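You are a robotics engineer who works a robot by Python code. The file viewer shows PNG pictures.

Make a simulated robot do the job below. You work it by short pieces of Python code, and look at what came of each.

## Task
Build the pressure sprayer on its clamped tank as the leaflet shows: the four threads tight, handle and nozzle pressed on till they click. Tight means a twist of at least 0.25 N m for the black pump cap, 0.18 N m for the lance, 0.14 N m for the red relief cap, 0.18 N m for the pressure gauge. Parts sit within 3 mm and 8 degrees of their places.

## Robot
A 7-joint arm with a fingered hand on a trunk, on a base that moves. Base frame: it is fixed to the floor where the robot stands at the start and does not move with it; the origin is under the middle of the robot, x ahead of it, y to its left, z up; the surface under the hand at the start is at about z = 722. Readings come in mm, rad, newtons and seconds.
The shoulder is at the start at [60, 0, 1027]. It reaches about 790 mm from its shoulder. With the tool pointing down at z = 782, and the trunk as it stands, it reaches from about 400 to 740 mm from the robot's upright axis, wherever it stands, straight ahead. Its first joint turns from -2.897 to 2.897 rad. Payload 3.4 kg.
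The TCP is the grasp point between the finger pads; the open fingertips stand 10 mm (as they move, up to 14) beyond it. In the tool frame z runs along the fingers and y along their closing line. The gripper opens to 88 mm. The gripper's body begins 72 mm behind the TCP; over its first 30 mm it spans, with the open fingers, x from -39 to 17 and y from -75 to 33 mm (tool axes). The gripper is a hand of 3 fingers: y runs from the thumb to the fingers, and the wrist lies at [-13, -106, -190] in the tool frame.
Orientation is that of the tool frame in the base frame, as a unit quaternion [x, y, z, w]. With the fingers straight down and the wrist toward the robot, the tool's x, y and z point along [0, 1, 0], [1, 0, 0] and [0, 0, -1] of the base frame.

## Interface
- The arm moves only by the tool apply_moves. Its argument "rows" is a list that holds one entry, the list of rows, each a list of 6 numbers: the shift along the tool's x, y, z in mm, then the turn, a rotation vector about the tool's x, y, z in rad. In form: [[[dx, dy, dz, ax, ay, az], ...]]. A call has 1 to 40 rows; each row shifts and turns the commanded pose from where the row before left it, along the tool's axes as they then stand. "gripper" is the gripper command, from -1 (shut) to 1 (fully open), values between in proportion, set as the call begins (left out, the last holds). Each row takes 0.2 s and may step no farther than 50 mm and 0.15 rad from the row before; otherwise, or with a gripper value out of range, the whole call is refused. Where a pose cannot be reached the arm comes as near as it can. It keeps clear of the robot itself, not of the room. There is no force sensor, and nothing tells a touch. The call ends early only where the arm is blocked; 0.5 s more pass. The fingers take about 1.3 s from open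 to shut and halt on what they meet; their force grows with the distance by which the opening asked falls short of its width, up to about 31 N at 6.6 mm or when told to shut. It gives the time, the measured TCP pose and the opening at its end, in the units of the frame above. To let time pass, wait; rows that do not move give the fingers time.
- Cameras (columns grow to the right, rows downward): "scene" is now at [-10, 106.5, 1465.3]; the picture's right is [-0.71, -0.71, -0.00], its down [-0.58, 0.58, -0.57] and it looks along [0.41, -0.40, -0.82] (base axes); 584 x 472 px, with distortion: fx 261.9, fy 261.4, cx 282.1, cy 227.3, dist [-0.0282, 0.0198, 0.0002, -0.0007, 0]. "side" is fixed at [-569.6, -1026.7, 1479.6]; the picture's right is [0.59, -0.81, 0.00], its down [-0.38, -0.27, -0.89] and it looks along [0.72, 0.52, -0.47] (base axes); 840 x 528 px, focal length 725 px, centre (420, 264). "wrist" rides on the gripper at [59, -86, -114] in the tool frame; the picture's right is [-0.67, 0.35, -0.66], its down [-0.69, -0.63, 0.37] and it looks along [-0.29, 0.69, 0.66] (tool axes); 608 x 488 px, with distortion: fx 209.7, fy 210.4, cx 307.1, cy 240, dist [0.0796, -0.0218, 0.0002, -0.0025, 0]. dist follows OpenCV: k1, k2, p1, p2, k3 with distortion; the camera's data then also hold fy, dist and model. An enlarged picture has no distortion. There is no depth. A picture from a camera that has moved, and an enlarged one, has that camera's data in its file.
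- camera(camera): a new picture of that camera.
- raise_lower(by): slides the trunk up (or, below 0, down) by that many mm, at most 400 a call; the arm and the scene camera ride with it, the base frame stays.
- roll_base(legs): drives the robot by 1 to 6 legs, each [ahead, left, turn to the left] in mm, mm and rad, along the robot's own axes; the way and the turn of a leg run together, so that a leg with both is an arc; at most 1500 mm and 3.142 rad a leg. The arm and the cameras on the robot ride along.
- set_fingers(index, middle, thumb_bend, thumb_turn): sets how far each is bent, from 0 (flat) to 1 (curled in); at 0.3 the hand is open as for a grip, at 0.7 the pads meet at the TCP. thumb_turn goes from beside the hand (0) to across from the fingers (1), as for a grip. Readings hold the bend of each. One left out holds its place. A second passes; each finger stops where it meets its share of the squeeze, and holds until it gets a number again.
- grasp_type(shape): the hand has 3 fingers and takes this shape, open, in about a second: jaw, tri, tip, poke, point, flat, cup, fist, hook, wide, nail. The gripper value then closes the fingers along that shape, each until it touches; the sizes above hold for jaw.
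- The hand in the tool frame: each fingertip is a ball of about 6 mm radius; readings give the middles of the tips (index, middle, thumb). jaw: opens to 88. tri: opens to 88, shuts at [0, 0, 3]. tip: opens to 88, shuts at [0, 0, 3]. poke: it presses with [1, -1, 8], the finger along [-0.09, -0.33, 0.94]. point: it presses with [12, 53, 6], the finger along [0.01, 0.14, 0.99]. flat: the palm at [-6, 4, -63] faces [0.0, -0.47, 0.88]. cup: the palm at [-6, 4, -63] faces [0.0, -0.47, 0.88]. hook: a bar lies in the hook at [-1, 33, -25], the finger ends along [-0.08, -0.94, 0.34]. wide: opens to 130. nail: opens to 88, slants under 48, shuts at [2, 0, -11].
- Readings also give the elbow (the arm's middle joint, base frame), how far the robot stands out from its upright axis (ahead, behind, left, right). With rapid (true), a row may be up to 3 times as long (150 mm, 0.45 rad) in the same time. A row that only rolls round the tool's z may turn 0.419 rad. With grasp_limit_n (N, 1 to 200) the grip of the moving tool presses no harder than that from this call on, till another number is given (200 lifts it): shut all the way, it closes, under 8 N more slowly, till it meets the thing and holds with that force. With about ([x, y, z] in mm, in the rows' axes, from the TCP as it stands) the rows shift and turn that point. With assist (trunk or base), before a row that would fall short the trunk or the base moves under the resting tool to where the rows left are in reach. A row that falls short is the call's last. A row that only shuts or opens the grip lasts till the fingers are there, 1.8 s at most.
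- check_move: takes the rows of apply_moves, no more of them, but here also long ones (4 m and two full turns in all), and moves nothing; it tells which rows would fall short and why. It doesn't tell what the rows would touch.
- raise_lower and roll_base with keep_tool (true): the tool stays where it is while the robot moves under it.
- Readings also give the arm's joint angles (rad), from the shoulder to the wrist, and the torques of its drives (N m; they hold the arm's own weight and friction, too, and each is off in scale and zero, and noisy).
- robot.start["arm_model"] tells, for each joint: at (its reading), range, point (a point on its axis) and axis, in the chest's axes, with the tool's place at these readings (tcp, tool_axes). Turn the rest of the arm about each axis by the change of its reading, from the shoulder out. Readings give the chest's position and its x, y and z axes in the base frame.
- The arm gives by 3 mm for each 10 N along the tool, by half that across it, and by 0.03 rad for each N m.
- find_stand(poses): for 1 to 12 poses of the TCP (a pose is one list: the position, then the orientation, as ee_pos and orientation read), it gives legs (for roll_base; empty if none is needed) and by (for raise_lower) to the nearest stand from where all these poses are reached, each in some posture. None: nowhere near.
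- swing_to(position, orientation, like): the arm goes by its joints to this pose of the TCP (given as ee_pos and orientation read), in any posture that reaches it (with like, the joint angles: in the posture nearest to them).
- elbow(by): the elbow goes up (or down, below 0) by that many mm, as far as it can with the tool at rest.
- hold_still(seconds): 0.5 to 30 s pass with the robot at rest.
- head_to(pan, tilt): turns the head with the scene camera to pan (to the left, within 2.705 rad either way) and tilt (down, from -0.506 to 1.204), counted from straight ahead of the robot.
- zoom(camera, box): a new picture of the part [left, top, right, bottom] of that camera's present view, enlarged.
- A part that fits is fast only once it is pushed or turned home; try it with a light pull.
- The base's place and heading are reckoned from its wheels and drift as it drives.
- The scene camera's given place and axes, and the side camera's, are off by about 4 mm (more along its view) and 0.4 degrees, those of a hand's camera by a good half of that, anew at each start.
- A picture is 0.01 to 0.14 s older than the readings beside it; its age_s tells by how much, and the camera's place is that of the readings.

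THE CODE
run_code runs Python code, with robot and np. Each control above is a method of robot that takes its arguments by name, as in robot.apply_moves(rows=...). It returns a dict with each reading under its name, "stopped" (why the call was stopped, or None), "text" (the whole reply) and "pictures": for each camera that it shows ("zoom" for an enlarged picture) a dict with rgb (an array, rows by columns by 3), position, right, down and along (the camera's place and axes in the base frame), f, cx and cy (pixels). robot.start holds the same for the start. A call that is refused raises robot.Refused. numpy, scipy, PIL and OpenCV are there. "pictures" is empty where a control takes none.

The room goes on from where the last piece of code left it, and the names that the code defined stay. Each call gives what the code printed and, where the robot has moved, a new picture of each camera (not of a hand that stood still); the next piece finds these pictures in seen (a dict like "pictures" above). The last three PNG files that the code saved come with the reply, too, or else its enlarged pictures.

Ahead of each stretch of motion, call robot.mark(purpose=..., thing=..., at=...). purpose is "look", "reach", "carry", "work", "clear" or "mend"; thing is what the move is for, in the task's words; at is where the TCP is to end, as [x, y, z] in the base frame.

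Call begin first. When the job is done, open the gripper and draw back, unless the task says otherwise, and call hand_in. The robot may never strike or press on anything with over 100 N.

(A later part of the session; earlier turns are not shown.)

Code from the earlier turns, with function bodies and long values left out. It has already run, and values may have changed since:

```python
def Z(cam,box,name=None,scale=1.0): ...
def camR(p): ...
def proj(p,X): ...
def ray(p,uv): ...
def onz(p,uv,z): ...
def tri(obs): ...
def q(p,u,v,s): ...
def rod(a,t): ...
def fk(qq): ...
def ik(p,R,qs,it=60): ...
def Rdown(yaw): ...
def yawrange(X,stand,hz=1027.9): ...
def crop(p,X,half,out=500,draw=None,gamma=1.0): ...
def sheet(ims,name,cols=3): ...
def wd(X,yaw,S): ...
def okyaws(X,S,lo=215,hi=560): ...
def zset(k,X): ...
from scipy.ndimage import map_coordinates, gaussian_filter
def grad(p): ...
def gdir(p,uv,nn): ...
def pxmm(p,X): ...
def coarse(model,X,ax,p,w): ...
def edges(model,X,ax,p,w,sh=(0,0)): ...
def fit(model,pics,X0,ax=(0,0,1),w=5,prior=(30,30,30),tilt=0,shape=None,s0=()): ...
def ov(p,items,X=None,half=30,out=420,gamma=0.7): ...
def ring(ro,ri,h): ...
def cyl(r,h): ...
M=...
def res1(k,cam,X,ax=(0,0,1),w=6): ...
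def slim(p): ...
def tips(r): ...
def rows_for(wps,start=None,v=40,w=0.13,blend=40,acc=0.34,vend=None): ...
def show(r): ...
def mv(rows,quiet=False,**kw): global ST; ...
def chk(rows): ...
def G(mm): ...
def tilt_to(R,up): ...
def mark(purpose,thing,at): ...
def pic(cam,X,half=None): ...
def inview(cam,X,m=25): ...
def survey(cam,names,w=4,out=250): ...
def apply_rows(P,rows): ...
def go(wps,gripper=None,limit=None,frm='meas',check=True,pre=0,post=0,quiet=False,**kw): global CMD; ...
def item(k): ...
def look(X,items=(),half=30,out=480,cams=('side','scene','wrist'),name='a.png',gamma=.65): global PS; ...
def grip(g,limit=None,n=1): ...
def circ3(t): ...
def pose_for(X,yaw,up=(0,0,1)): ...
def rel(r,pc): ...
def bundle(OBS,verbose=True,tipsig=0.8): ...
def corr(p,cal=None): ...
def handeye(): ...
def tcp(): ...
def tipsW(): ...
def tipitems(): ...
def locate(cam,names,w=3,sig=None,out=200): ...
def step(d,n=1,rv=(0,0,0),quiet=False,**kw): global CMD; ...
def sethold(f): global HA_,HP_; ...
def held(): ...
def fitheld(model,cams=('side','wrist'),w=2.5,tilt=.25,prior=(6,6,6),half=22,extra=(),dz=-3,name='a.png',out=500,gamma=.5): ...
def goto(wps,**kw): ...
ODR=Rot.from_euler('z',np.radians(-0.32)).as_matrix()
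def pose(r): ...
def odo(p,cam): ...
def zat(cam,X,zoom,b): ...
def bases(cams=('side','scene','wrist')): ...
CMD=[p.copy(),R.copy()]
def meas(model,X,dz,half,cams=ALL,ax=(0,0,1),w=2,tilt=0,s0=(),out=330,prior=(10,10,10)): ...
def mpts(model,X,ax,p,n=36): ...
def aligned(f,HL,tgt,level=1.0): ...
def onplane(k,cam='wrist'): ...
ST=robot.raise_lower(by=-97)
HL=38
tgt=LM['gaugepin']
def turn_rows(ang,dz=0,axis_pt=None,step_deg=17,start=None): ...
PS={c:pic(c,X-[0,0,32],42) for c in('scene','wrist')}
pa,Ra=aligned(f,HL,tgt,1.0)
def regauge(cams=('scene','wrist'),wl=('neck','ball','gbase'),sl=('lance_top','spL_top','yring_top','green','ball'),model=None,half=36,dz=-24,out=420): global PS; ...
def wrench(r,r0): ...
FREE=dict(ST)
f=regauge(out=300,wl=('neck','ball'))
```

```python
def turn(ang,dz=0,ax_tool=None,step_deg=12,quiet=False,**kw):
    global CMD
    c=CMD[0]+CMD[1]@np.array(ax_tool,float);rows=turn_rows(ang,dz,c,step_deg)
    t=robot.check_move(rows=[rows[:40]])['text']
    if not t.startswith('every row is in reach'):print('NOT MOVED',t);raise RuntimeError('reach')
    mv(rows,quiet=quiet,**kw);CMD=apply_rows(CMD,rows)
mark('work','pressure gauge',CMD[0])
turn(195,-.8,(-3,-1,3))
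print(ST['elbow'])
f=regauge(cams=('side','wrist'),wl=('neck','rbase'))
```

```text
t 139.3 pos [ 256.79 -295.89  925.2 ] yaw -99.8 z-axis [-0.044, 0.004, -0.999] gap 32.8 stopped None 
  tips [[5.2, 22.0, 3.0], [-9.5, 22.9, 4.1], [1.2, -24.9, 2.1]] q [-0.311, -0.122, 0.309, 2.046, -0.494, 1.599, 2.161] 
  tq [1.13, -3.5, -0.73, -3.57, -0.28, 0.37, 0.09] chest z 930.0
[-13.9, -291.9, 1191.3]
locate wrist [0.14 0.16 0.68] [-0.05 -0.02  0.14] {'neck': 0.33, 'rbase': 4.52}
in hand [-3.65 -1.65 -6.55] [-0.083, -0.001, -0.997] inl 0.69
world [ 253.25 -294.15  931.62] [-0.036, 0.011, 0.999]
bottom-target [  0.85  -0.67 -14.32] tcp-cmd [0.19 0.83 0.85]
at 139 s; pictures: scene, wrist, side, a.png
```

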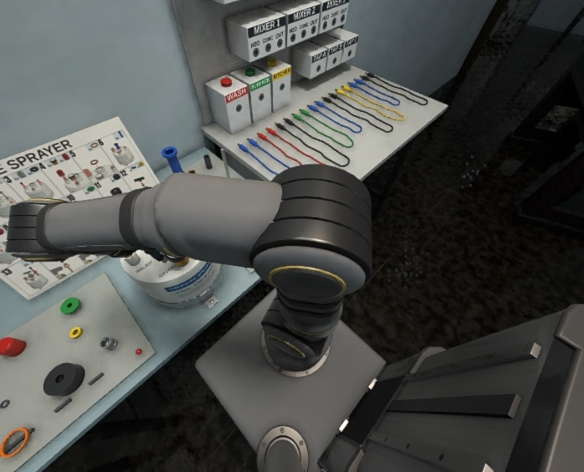

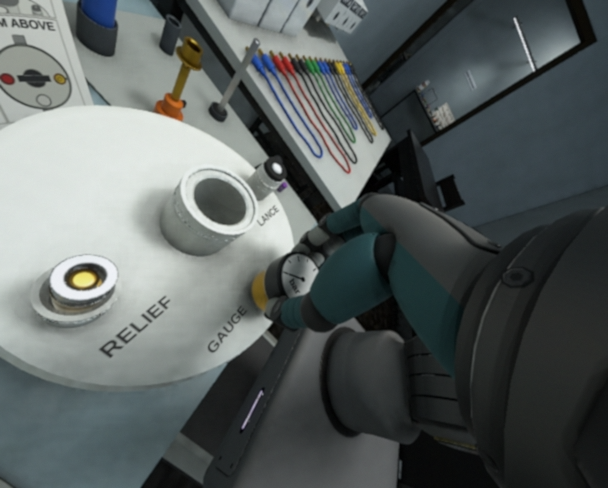

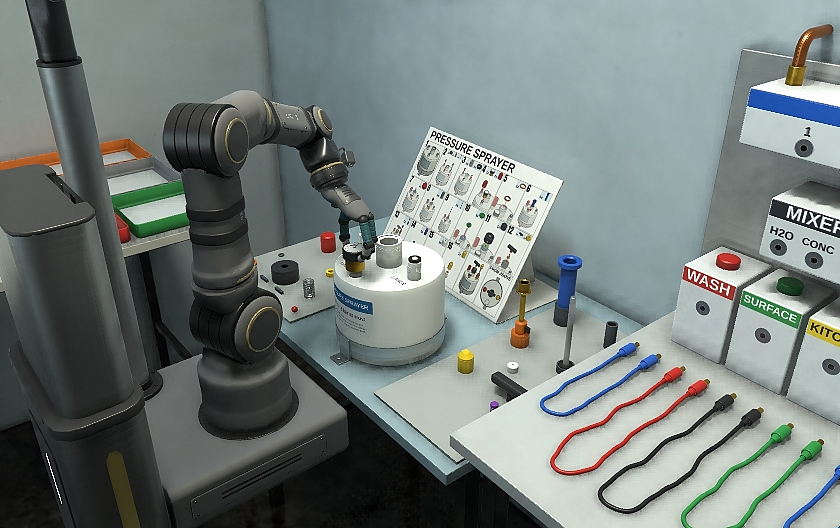

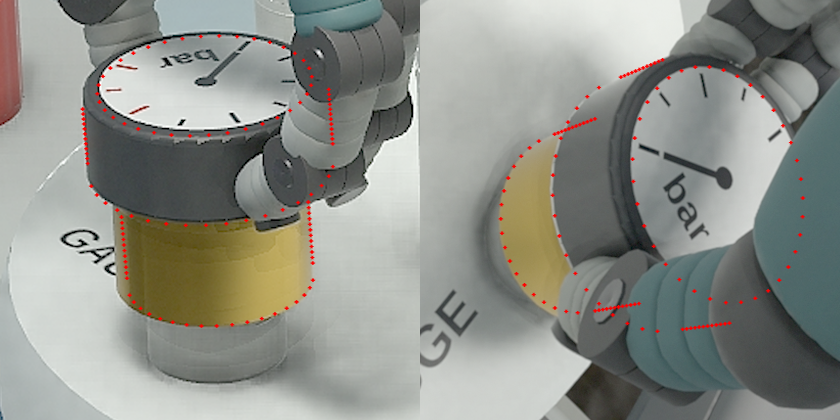

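```python
def gauge_state(show_=False):
    bases(('side','wrist'));p,R=tcp()
    X=np.r_[tgt[:2],GZ];pw=pic('wrist',X,30)
    g=fit([('c',18.2,0,'a')],pw,X,w=2.5,prior=(2,2,.5));a=np.radians(np.arange(0,360,.5));r=np.linspace(3.5,11,16)
    P_=g['X']+np.stack([np.outer(np.cos(a),r),np.outer(np.sin(a),r),np.zeros((len(a),len(r)))],-1)
    uv=proj(pw,P_.reshape(-1,3));gr=pw['rgb'].mean(2);v=map_coordinates(gr,[uv[:,1],uv[:,0]],order=1).reshape(len(a),-1)
    teal=map_coordinates(pw['rgb'][...,2].astype(float)-pw['rgb'][...,0],[uv[:,1],uv[:,0]],order=1).reshape(len(a),-1).max(1)>22
    s=gaussian_filter(np.percentile(v,85,axis=1),2,mode='wrap');s=s-np.minimum(np.roll(s,20),np.roll(s,-20));s[teal]=0
    ang=np.degrees(a[s.argmin()]);yaw=np.degrees(np.arctan2(R[1,1],R[0,1]))
    print('needle %.1f  hand %.1f  rel %.1f'%(ang,yaw,(ang-yaw)%360));return ov(pw,g,X,26,260)
ps=pic('side',tgt);g=fit(lambda r,r2,h:[('c',18.2,0,'a'),('s',r2,-2.5,-13),('c',r2,-h,'n'),('s',r,-24,-36),('c',r,-38,'n')],ps,tgt+[0,0,23.5],w=2,prior=(.3,.3,3),s0=(17,21,15.7));print(g['X']-tgt,g['s'])
M['gaugefull']=g['model'];GZ=g['X'][2];L=[gauge_state()]
loaded=dict(ST);grip(G(53));print('load at end of stroke',wrench(loaded,ST))
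turn(-195,0,(-3,-1,3),step_deg=20)
bases();locate('wrist',['neck','ball']);p,R=tcp();print('gauge in tool',R.T@(np.r_[tgt[:2],GZ]-p));L.append(gauge_state())
sheet(L,'a.png')
```

```text
[ 0.03 -0.03 23.87] [16.9  20.87 15.98]
needle 14.0  hand -99.8  rel 113.8
t 141.2 pos [ 256.18 -296.69  924.1 ] yaw -100.0 z-axis [-0.048, 0.006, -0.999] gap 53.1 stopped None 
  tips [[5.1, 31.5, 4.1], [-10.3, 33.3, 4.2], [0.2, -34.1, 3.2]] q [-0.311, -0.124, 0.307, 2.051, -0.492, 1.597, 2.161] 
  tq [0.25, -5.32, -0.37, -4.24, -0.35, 0.18, 0.04] chest z 929.9
load at end of stroke [-0.35  1.42  2.57  0.02 -0.21  0.21]
t 143.9 pos [ 249.39 -295.05  923.4 ] yaw 95.1 z-axis [0.046, 0.01, -0.999] gap 53.2 stopped None 
  tips [[5.1, 31.5, 4.1], [-10.3, 33.3, 4.2], [0.2, -34.1, 3.2]] q [-1.738, -1.199, -1.1, 2.105, -0.452, 1.396, -1.091] 
  tq [-0.34, 6.43, 4.78, -2.74, 0.44, -0.14, 0.03] chest z 930.1
locate wrist [ 0.17 -0.12  0.99] [ 0.06 -0.14  0.02] {'neck': 0.09, 'ball': 0.08}
gauge in tool [-4.2  -0.03 -8.52]
needle 13.0  hand 95.1  rel 277.9
at 144 s; pictures: scene, wrist, side, a.png
```

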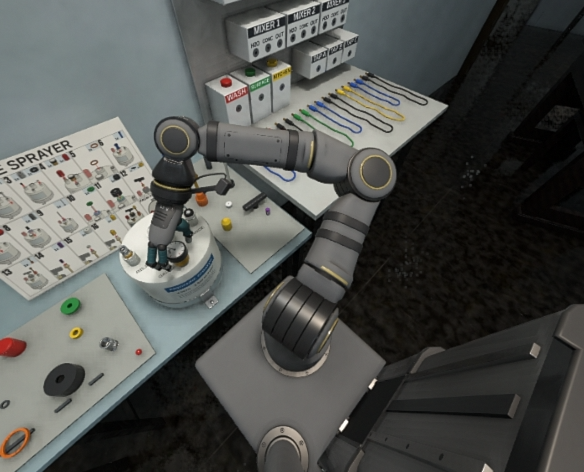

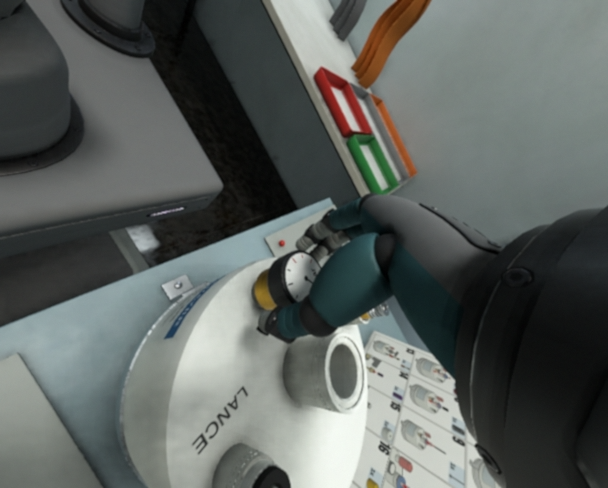

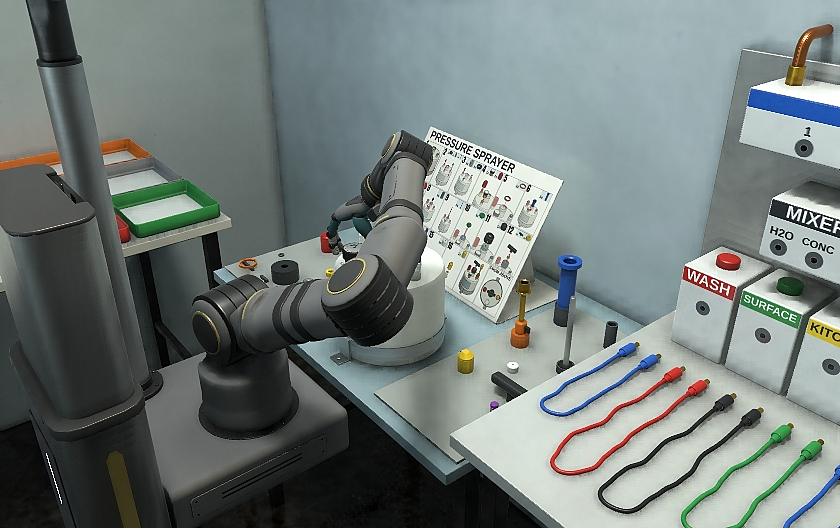

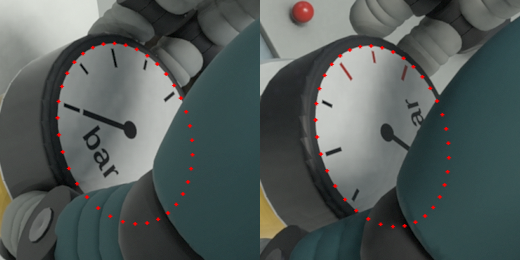

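```python
AXT=(-2.6,-.4,3)
step(R@[-1.6,.4,-1.6],1,gripper=-1,grasp_limit_n=14,quiet=True);grip(-1,14)
L=[gauge_state()]
for a in(80,55):
    turn(a,-a/360*1.5,AXT);L.append(gauge_state())
sheet(L,'a.png')
```

```text
t 145.3 pos [ 251.09 -294.56  925.5 ] yaw 95.0 z-axis [0.046, 0.01, -0.999] gap 34.7 stopped None 
  tips [[4.8, 22.2, 2.9], [-9.2, 24.0, 3.9], [-0.1, -25.4, 1.6]] q [-1.745, -1.194, -1.101, 2.096, -0.45, 1.398, -1.089] 
  tq [0.46, 5.77, 4.98, -2.85, 0.18, -0.21, 0.05] chest z 930.1
needle 13.5  hand 95.0  rel 278.5
t 147.5 pos [ 254.42 -290.48  925.  ] yaw 15.2 z-axis [0.012, -0.05, -0.999] gap 34.5 stopped None 
  tips [[5.7, 21.9, 2.8], [-10.0, 23.0, 3.0], [-0.9, -25.0, 2.5]] q [-0.923, -0.848, -0.49, 2.499, -0.51, 0.803, 0.155] 
  tq [0.75, 1.99, 1.89, -4.72, -0.18, -0.39, 0.1] chest z 930.1
needle 294.5  hand 15.2  rel 279.3
t 149.2 pos [ 256.11 -292.29  923.9 ] yaw -40.0 z-axis [-0.027, -0.041, -0.999] gap 34.8 stopped None 
  tips [[5.7, 21.9, 2.8], [-9.3, 22.9, 4.3], [-0.9, -25.0, 2.5]] q [-0.513, -0.55, 0.108, 2.405, -0.607, 1.054, 1.279] 
  tq [0.48, -0.77, 0.19, -4.99, -0.25, 0.11, 0.1] chest z 928.2
needle 241.0  hand -40.0  rel 281.0
at 149 s; pictures: scene, wrist, side, a.png
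```

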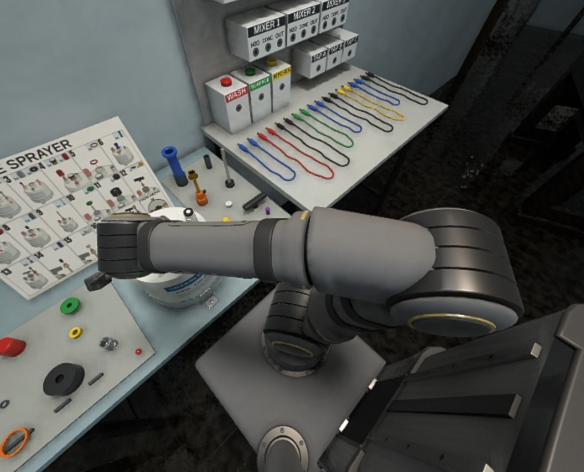

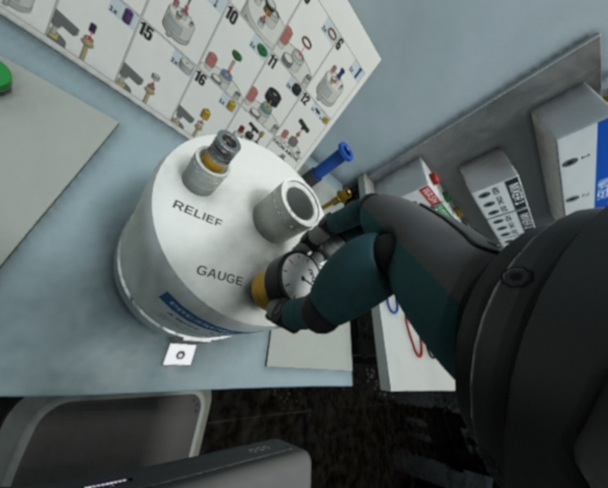

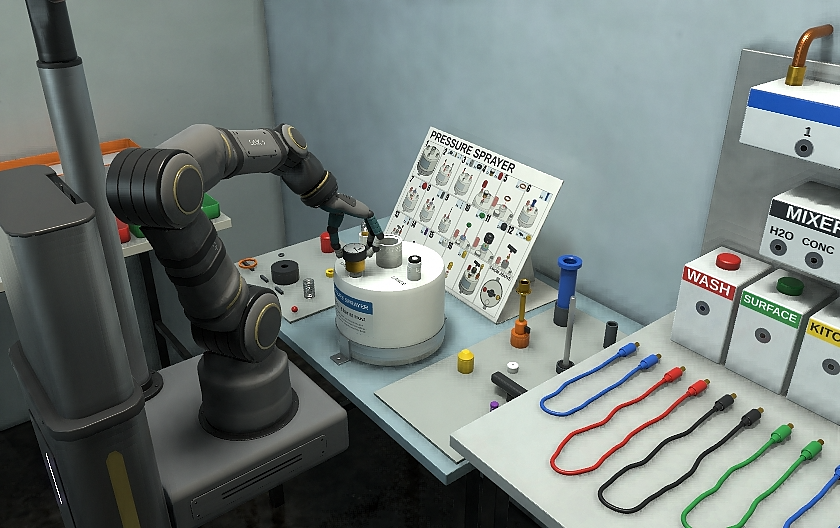

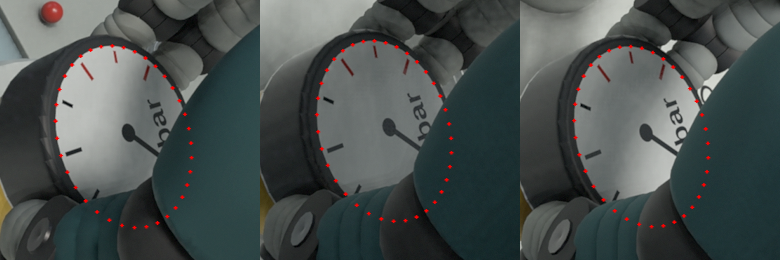

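```python
def gz():
    global GZ
    ps=pic('side',tgt);g=fit(M['gaugefull'],ps,np.r_[tgt[:2],GZ],w=2,prior=(.3,.3,3));GZ=g['X'][2];print('gauge top over pin',g['X']-tgt,'inl %.2f'%g['inl']);return ov(ps,g,tgt+[0,0,2],34,260)
L=[gz()]
turn(35,-.15,AXT);L+=[gauge_state(),gz()]
sheet(L,'a.png')
```

```text
gauge top over pin [ 0.    0.   23.14] inl 0.81
t 150.5 pos [ 256.59 -294.79  924.3 ] yaw -75.3 z-axis [-0.043, -0.013, -0.999] gap 34.2 stopped None 
  tips [[5.1, 23.3, 3.6], [-9.3, 23.1, 2.6], [-0.1, -25.3, 2.5]] q [-0.363, -0.297, 0.288, 2.203, -0.565, 1.384, 1.822] 
  tq [-0.04, -2.9, 0.01, -4.7, -0.12, 0.04, 0.09] chest z 928.2
needle 203.0  hand -75.3  rel 278.3
gauge top over pin [ 0.01  0.   22.96] inl 0.81
at 151 s; pictures: scene, wrist, side, a.png
```

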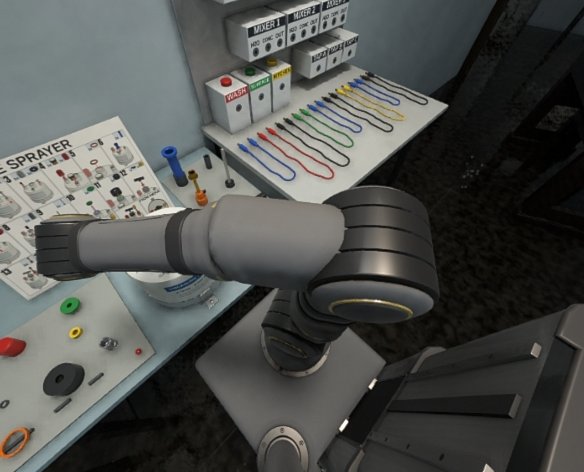

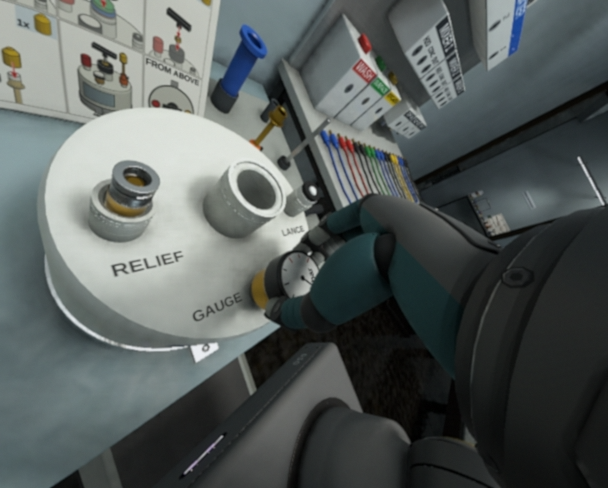

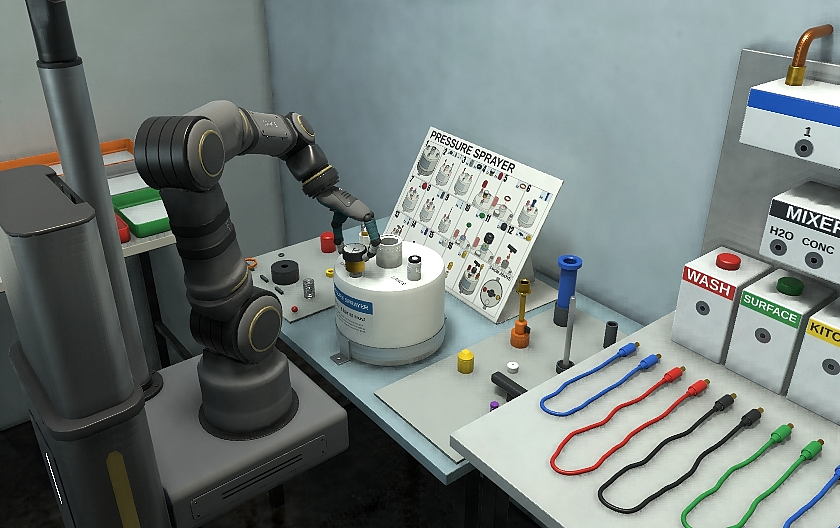

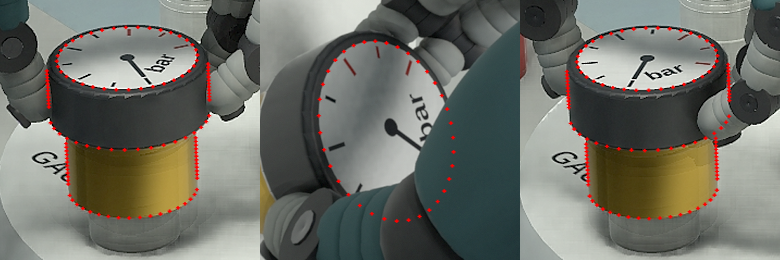

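```python
turn(40,-.22,AXT);L=[gauge_state(),gz()]
sheet(L,'a.png')
```

```text
t 152.1 pos [ 257.28 -296.2   924.7 ] yaw -114.9 z-axis [-0.044, 0.016, -0.999] gap 33.1 stopped None 
  tips [[4.8, 21.9, 4.1], [-10.4, 22.8, 3.8], [-0.7, -24.7, 1.9]] q [-0.272, -0.035, 0.312, 1.96, -0.422, 1.705, 2.358] 
  tq [0.19, -5.23, 0.0, -4.37, 0.08, 0.08, 0.09] chest z 928.2
needle 166.5  hand -114.9  rel 281.4
gauge top over pin [ 0.01 -0.02 22.71] inl 0.87
at 152 s; pictures: scene, wrist, side, a.png
```

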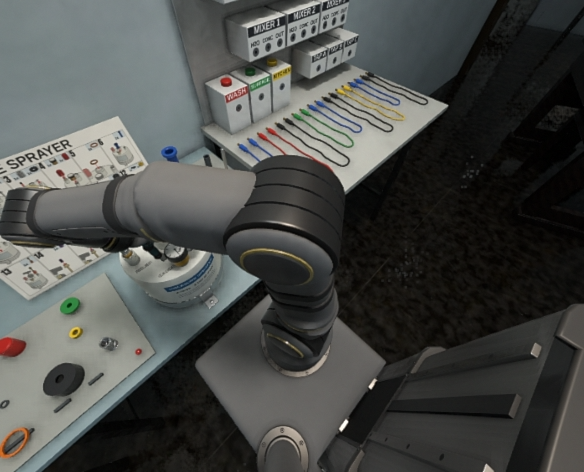

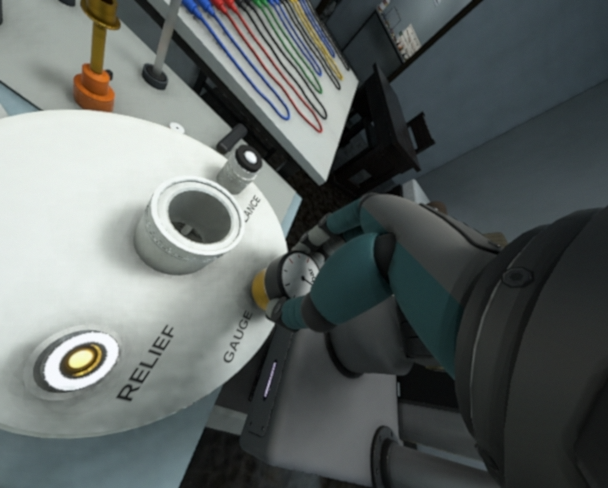

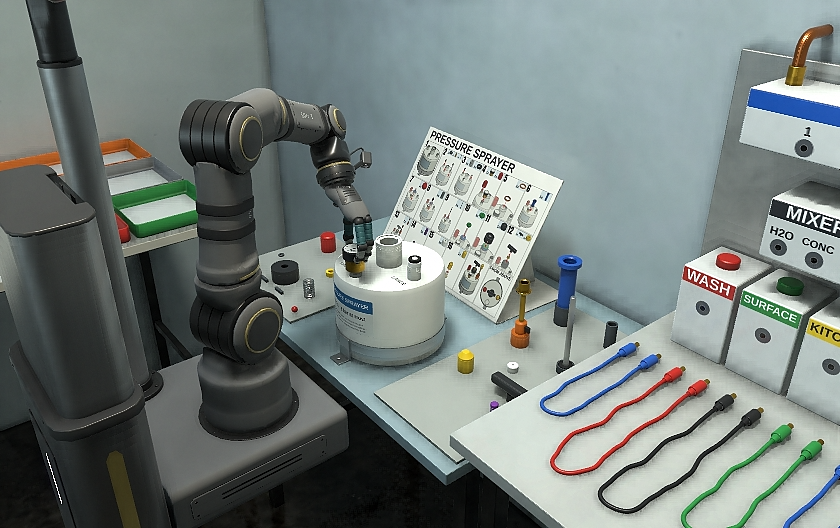

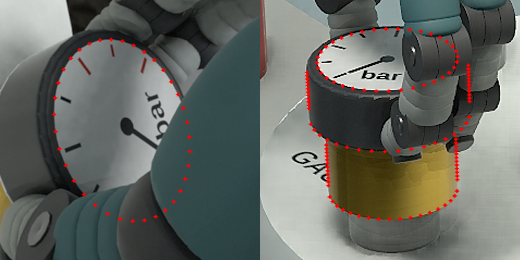

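```python
grip(G(53));turn(-195,0,AXT,step_deg=21,quiet=True);grip(-1,14)
L=[gauge_state()]
for a in(80,45):
    turn(a,-a/360*2,AXT);L+=[gauge_state()]
L.append(gz())
sheet(L,'a.png',4)
```

```text
t 153.3 pos [ 257.49 -296.    924.2 ] yaw -114.9 z-axis [-0.041, 0.017, -0.999] gap 55.0 stopped None 
  tips [[5.8, 33.6, 3.8], [-9.2, 31.6, 3.5], [-0.4, -33.2, 2.7]] q [-0.272, -0.035, 0.312, 1.96, -0.421, 1.703, 2.358] 
  tq [0.14, -5.88, -0.04, -4.41, -0.32, 0.34, 0.05] chest z 928.2
t 157.6 pos [ 251.5  -294.06  923.4 ] yaw 79.8 z-axis [0.048, -0.0, -0.999] gap 35.4 stopped None 
  tips [[4.9, 23.5, 2.6], [-8.9, 23.6, 3.1], [0.6, -24.9, 1.2]] q [-1.614, -1.168, -1.047, 2.192, -0.471, 1.253, -0.895] 
  tq [0.02, 5.48, 4.79, -2.86, 0.36, -0.53, 0.07] chest z 929.3
needle 165.5  hand 79.8  rel 85.7
t 159.9 pos [ 254.71 -291.28  924.3 ] yaw -0.1 z-axis [0.001, -0.052, -0.999] gap 33.5 stopped None 
  tips [[4.9, 23.5, 2.6], [-8.9, 23.6, 3.1], [0.2, -24.8, 2.8]] q [-0.775, -0.777, -0.295, 2.515, -0.545, 0.806, 0.482] 
  tq [0.63, 0.18, 1.32, -4.85, -0.25, -0.37, 0.11] chest z 927.9
needle 89.0  hand -0.1  rel 89.1
t 161.5 pos [ 256.3  -292.59  922.4 ] yaw -44.8 z-axis [-0.032, -0.037, -0.999] gap 34.9 stopped None 
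  tips [[4.9, 23.5, 2.6], [-8.9, 23.6, 3.1], [0.4, -25.0, 1.6]] q [-0.51, -0.513, 0.126, 2.384, -0.616, 1.098, 1.368] 
  tq [0.56, -1.13, 0.13, -5.09, -0.38, 0.04, 0.12] chest z 928.1
needle 43.0  hand -44.8  rel 87.8
gauge top over pin [ 0.02 -0.01 22.08] inl 0.93
at 162 s; pictures: scene, wrist, side, a.png
```

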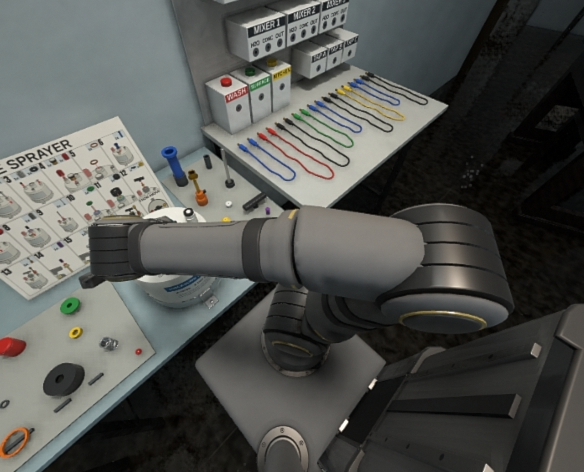

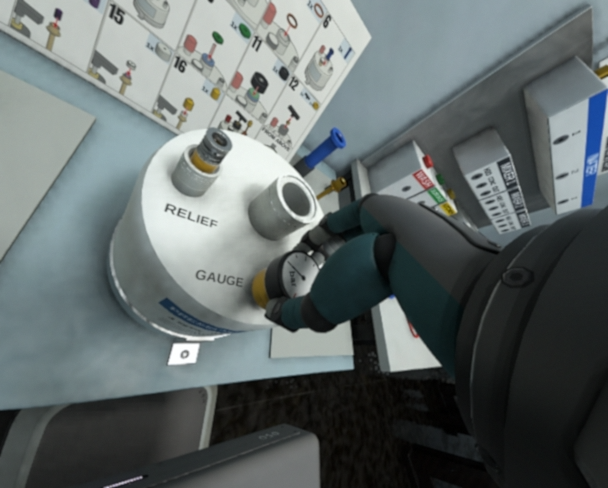

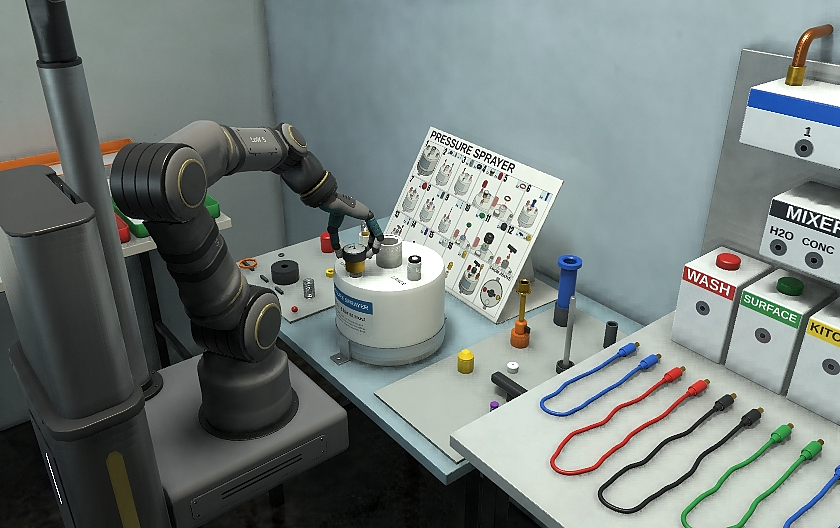

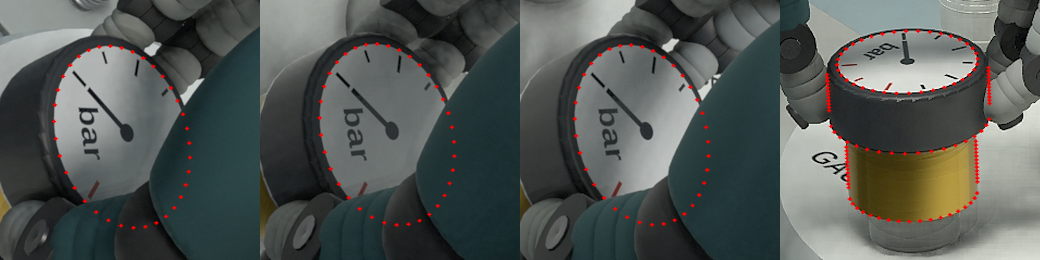

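```python
turn(38,-.2,AXT);L=[gauge_state(),gz()]
sheet(L,'a.png',4)
```

```text
t 163.0 pos [ 256.7  -294.19  922.4 ] yaw -83.1 z-axis [-0.049, -0.011, -0.999] gap 34.0 stopped None 
  tips [[5.2, 23.5, 4.1], [-9.5, 23.4, 3.2], [-0.2, -25.1, 2.9]] q [-0.367, -0.232, 0.288, 2.155, -0.553, 1.459, 1.943] 
  tq [0.07, -3.91, 0.21, -5.37, -0.37, 0.17, 0.14] chest z 928.1
needle 6.5  hand -83.1  rel 89.6
gauge top over pin [ 0.01 -0.02 21.85] inl 0.89
at 163 s; pictures: scene, wrist, side, a.png
```

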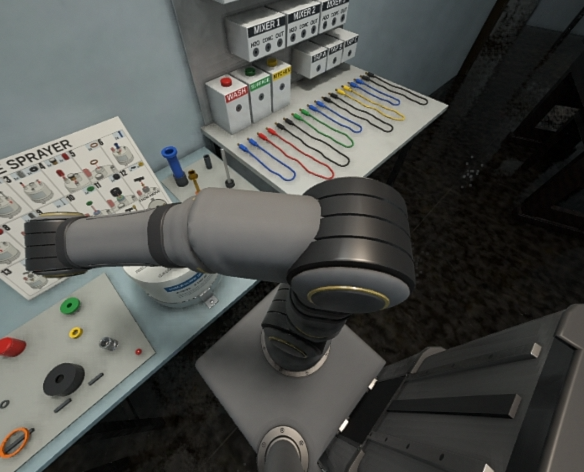

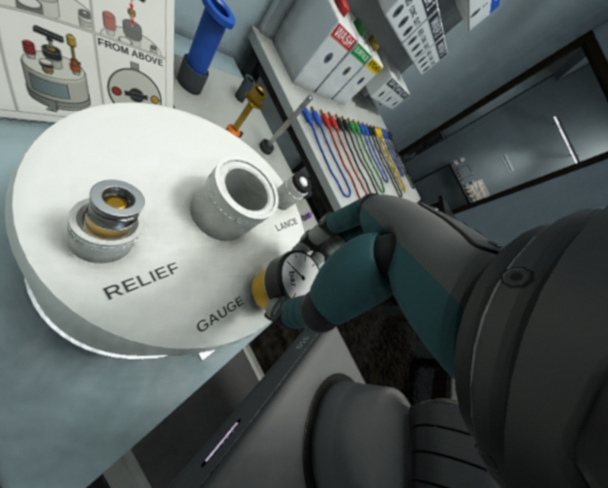

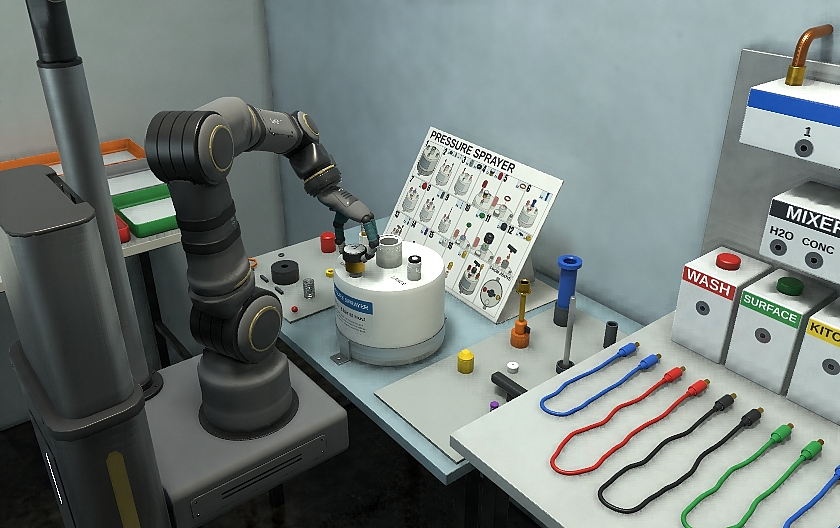

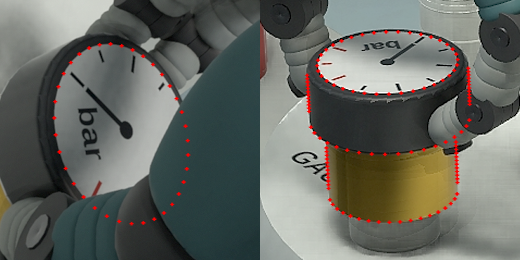

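```python
turn(38,-.15,AXT);L=[gauge_state(),gz()]
sheet(L,'a.png',4)
```

```text
t 164.5 pos [ 255.49 -295.59  922.8 ] yaw -120.9 z-axis [-0.042, 0.02, -0.999] gap 34.0 stopped None 
  tips [[5.5, 23.3, 2.6], [-8.8, 24.5, 4.2], [0.0, -23.7, 1.5]] q [-0.29, 0.0, 0.281, 1.929, -0.389, 1.74, 2.44] 
  tq [0.03, -6.24, 0.18, -5.58, -0.17, 0.23, 0.14] chest z 928.1
needle 327.5  hand -120.9  rel 88.4
gauge top over pin [ 0.02 -0.02 21.58] inl 0.78
at 165 s; pictures: scene, wrist, side, a.png
```

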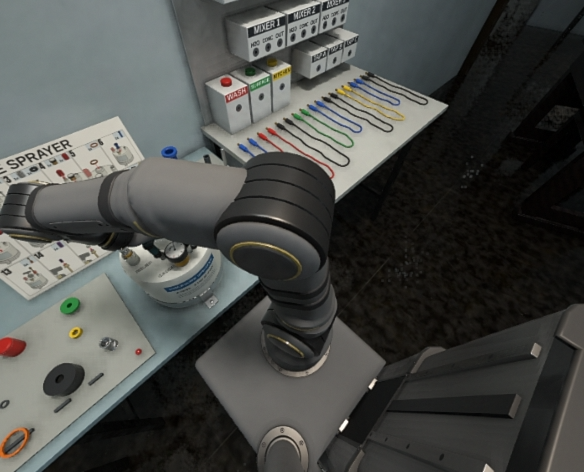

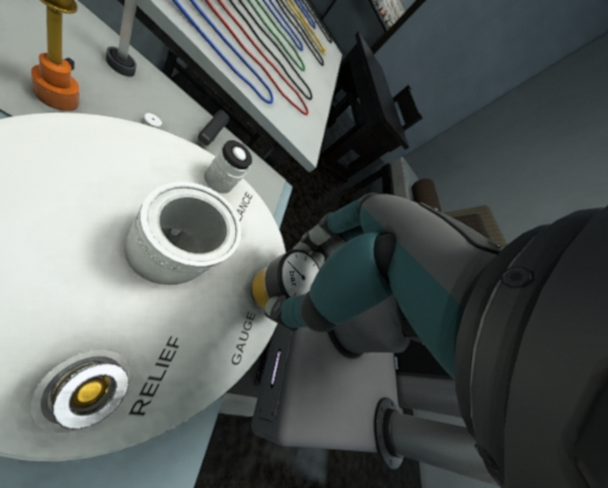

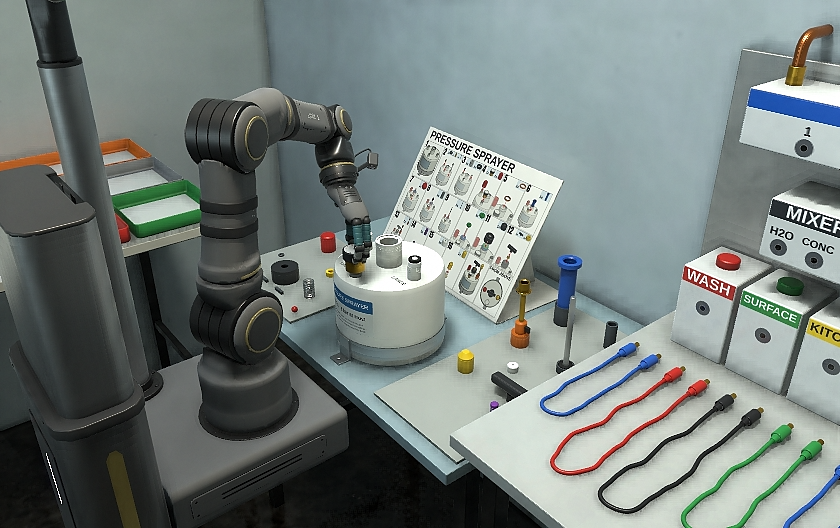

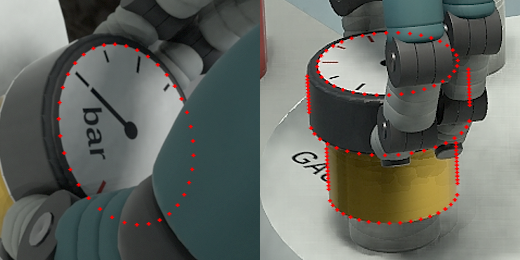

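```python
loaded=dict(ST);grip(G(53));print('load at end of stroke',wrench(loaded,ST))
turn(-170,0,AXT,step_deg=21,quiet=True);grip(-1,14)
L=[gauge_state()]
turn(55,-.25,AXT);L+=[gauge_state(),gz()]
sheet(L,'a.png',4)
```

```text
t 165.7 pos [ 256.09 -295.59  923.3 ] yaw -120.9 z-axis [-0.04, 0.021, -0.999] gap 53.1 stopped None 
  tips [[5.7, 31.9, 3.3], [-10.2, 32.6, 3.8], [0.5, -32.8, 2.9]] q [-0.29, 0.002, 0.279, 1.927, -0.389, 1.74, 2.44] 
  tq [0.12, -6.03, 0.0, -4.2, -0.29, 0.36, 0.07] chest z 928.1
load at end of stroke [-2.14 -1.6  -2.79 -0.1  -0.13  0.19]
t 169.7 pos [ 252.3  -292.67  922.1 ] yaw 48.8 z-axis [0.037, -0.027, -0.999] gap 34.7 stopped None 
  tips [[4.6, 22.3, 3.6], [-9.2, 23.5, 2.2], [0.4, -27.0, 1.5]] q [-1.306, -1.033, -0.862, 2.379, -0.489, 0.972, -0.447] 
  tq [0.05, 3.26, 3.58, -3.83, 0.22, -0.53, 0.07] chest z 927.8
needle 328.5  hand 48.8  rel 279.7
t 171.5 pos [ 255.71 -291.29  923.5 ] yaw -6.0 z-axis [-0.006, -0.051, -0.999] gap 33.2 stopped None 
  tips [[5.0, 21.1, 3.2], [-10.5, 22.5, 3.5], [0.8, -25.8, 3.2]] q [-0.735, -0.745, -0.232, 2.512, -0.567, 0.822, 0.616] 
  tq [-0.15, -0.5, 1.54, -5.57, 0.13, -0.45, 0.17] chest z 928.2
needle 273.5  hand -6.0  rel 279.5
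gauge top over pin [ 0.02 -0.02 21.37] inl 0.83
at 172 s; pictures: scene, wrist, side, a.png
```

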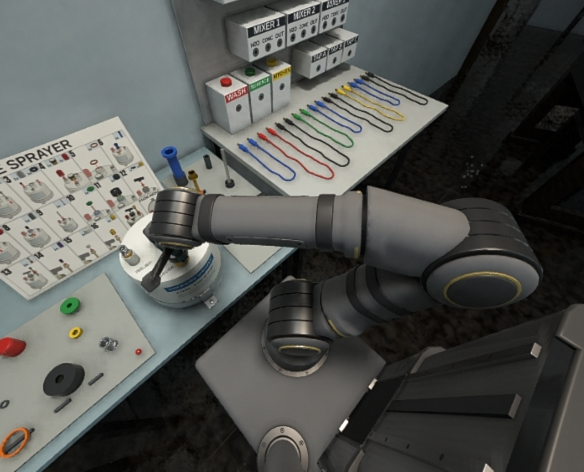

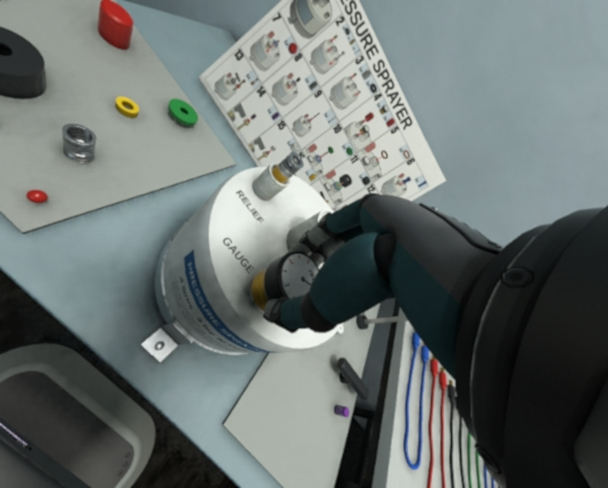

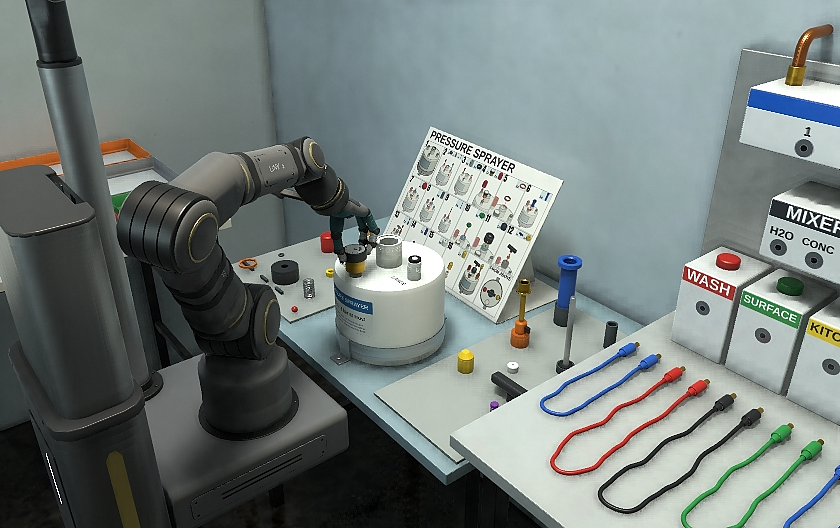

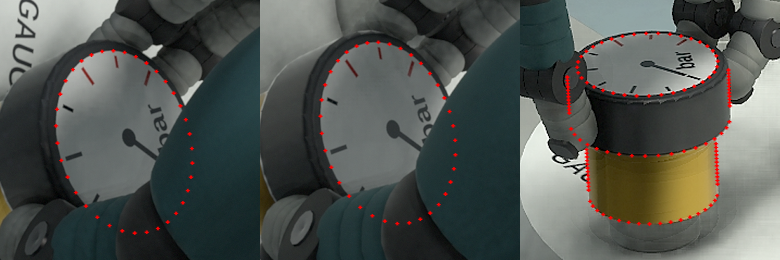

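```python
turn(45,-.25,AXT);L=[gauge_state(),gz()]
sheet(L,'a.png',4)
```

```text
t 173.1 pos [ 257.7 -293.6  922.2] yaw -50.9 z-axis [-0.037, -0.032, -0.999] gap 32.0 stopped None 
  tips [[4.9, 22.3, 2.6], [-10.0, 22.8, 4.3], [0.1, -24.7, 3.2]] q [-0.48, -0.469, 0.166, 2.351, -0.609, 1.154, 1.47] 
  tq [-0.22, -2.01, 0.76, -5.71, -0.06, -0.06, 0.12] chest z 927.7
needle 229.5  hand -50.9  rel 280.4
gauge top over pin [-0.01  0.02 21.11] inl 0.93
at 173 s; pictures: scene, wrist, side, a.png
```

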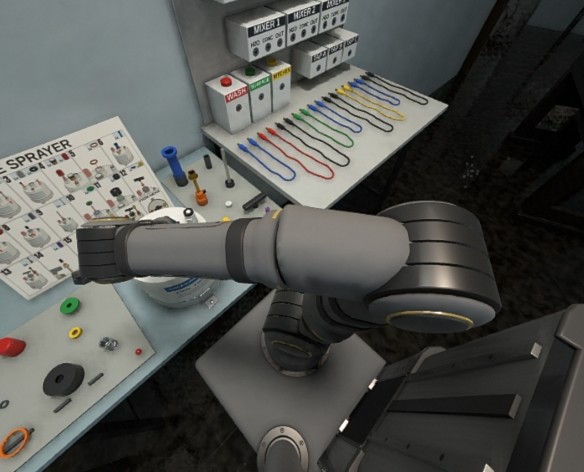

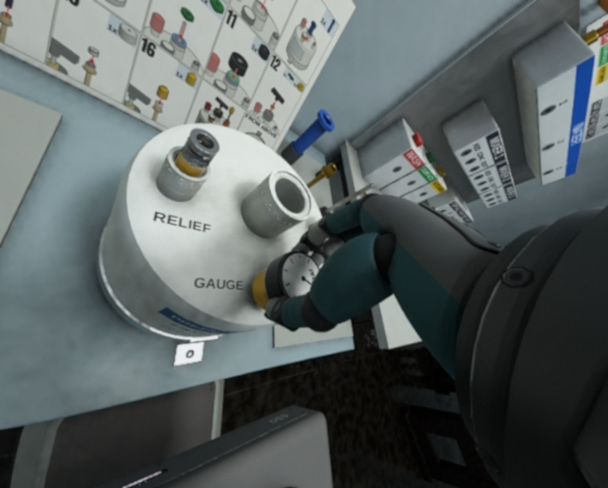

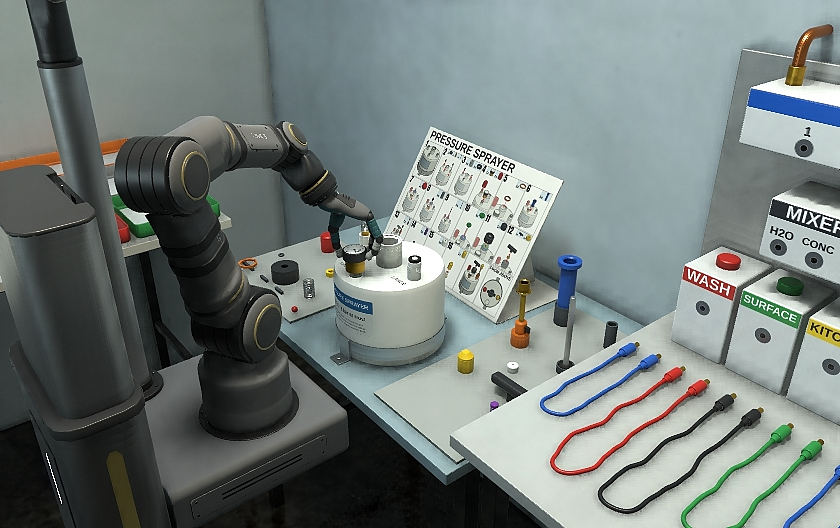

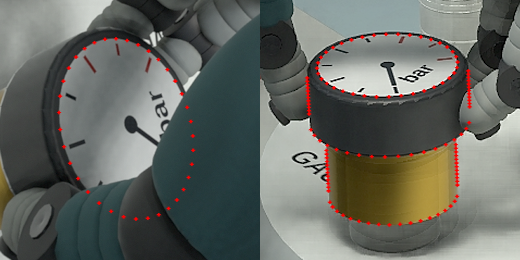

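```python
turn(60,-.8,AXT);L=[gauge_state(),gz()]
sheet(L,'a.png',4)
```

```text
t 174.8 pos [ 257.39 -295.    921.3 ] yaw -111.1 z-axis [-0.043, 0.008, -0.999] gap 32.6 stopped None 
  tips [[4.9, 22.3, 2.6], [-10.0, 22.8, 4.3], [2.1, -24.9, 3.1]] q [-0.302, -0.052, 0.297, 1.986, -0.445, 1.674, 2.314] 
  tq [-0.08, -5.35, 0.25, -5.67, -0.12, -0.4, 0.16] chest z 927.7
needle 167.5  hand -111.1  rel 278.6
gauge top over pin [-0.    0.01 20.73] inl 0.85
at 175 s; pictures: scene, wrist, side, a.png
```

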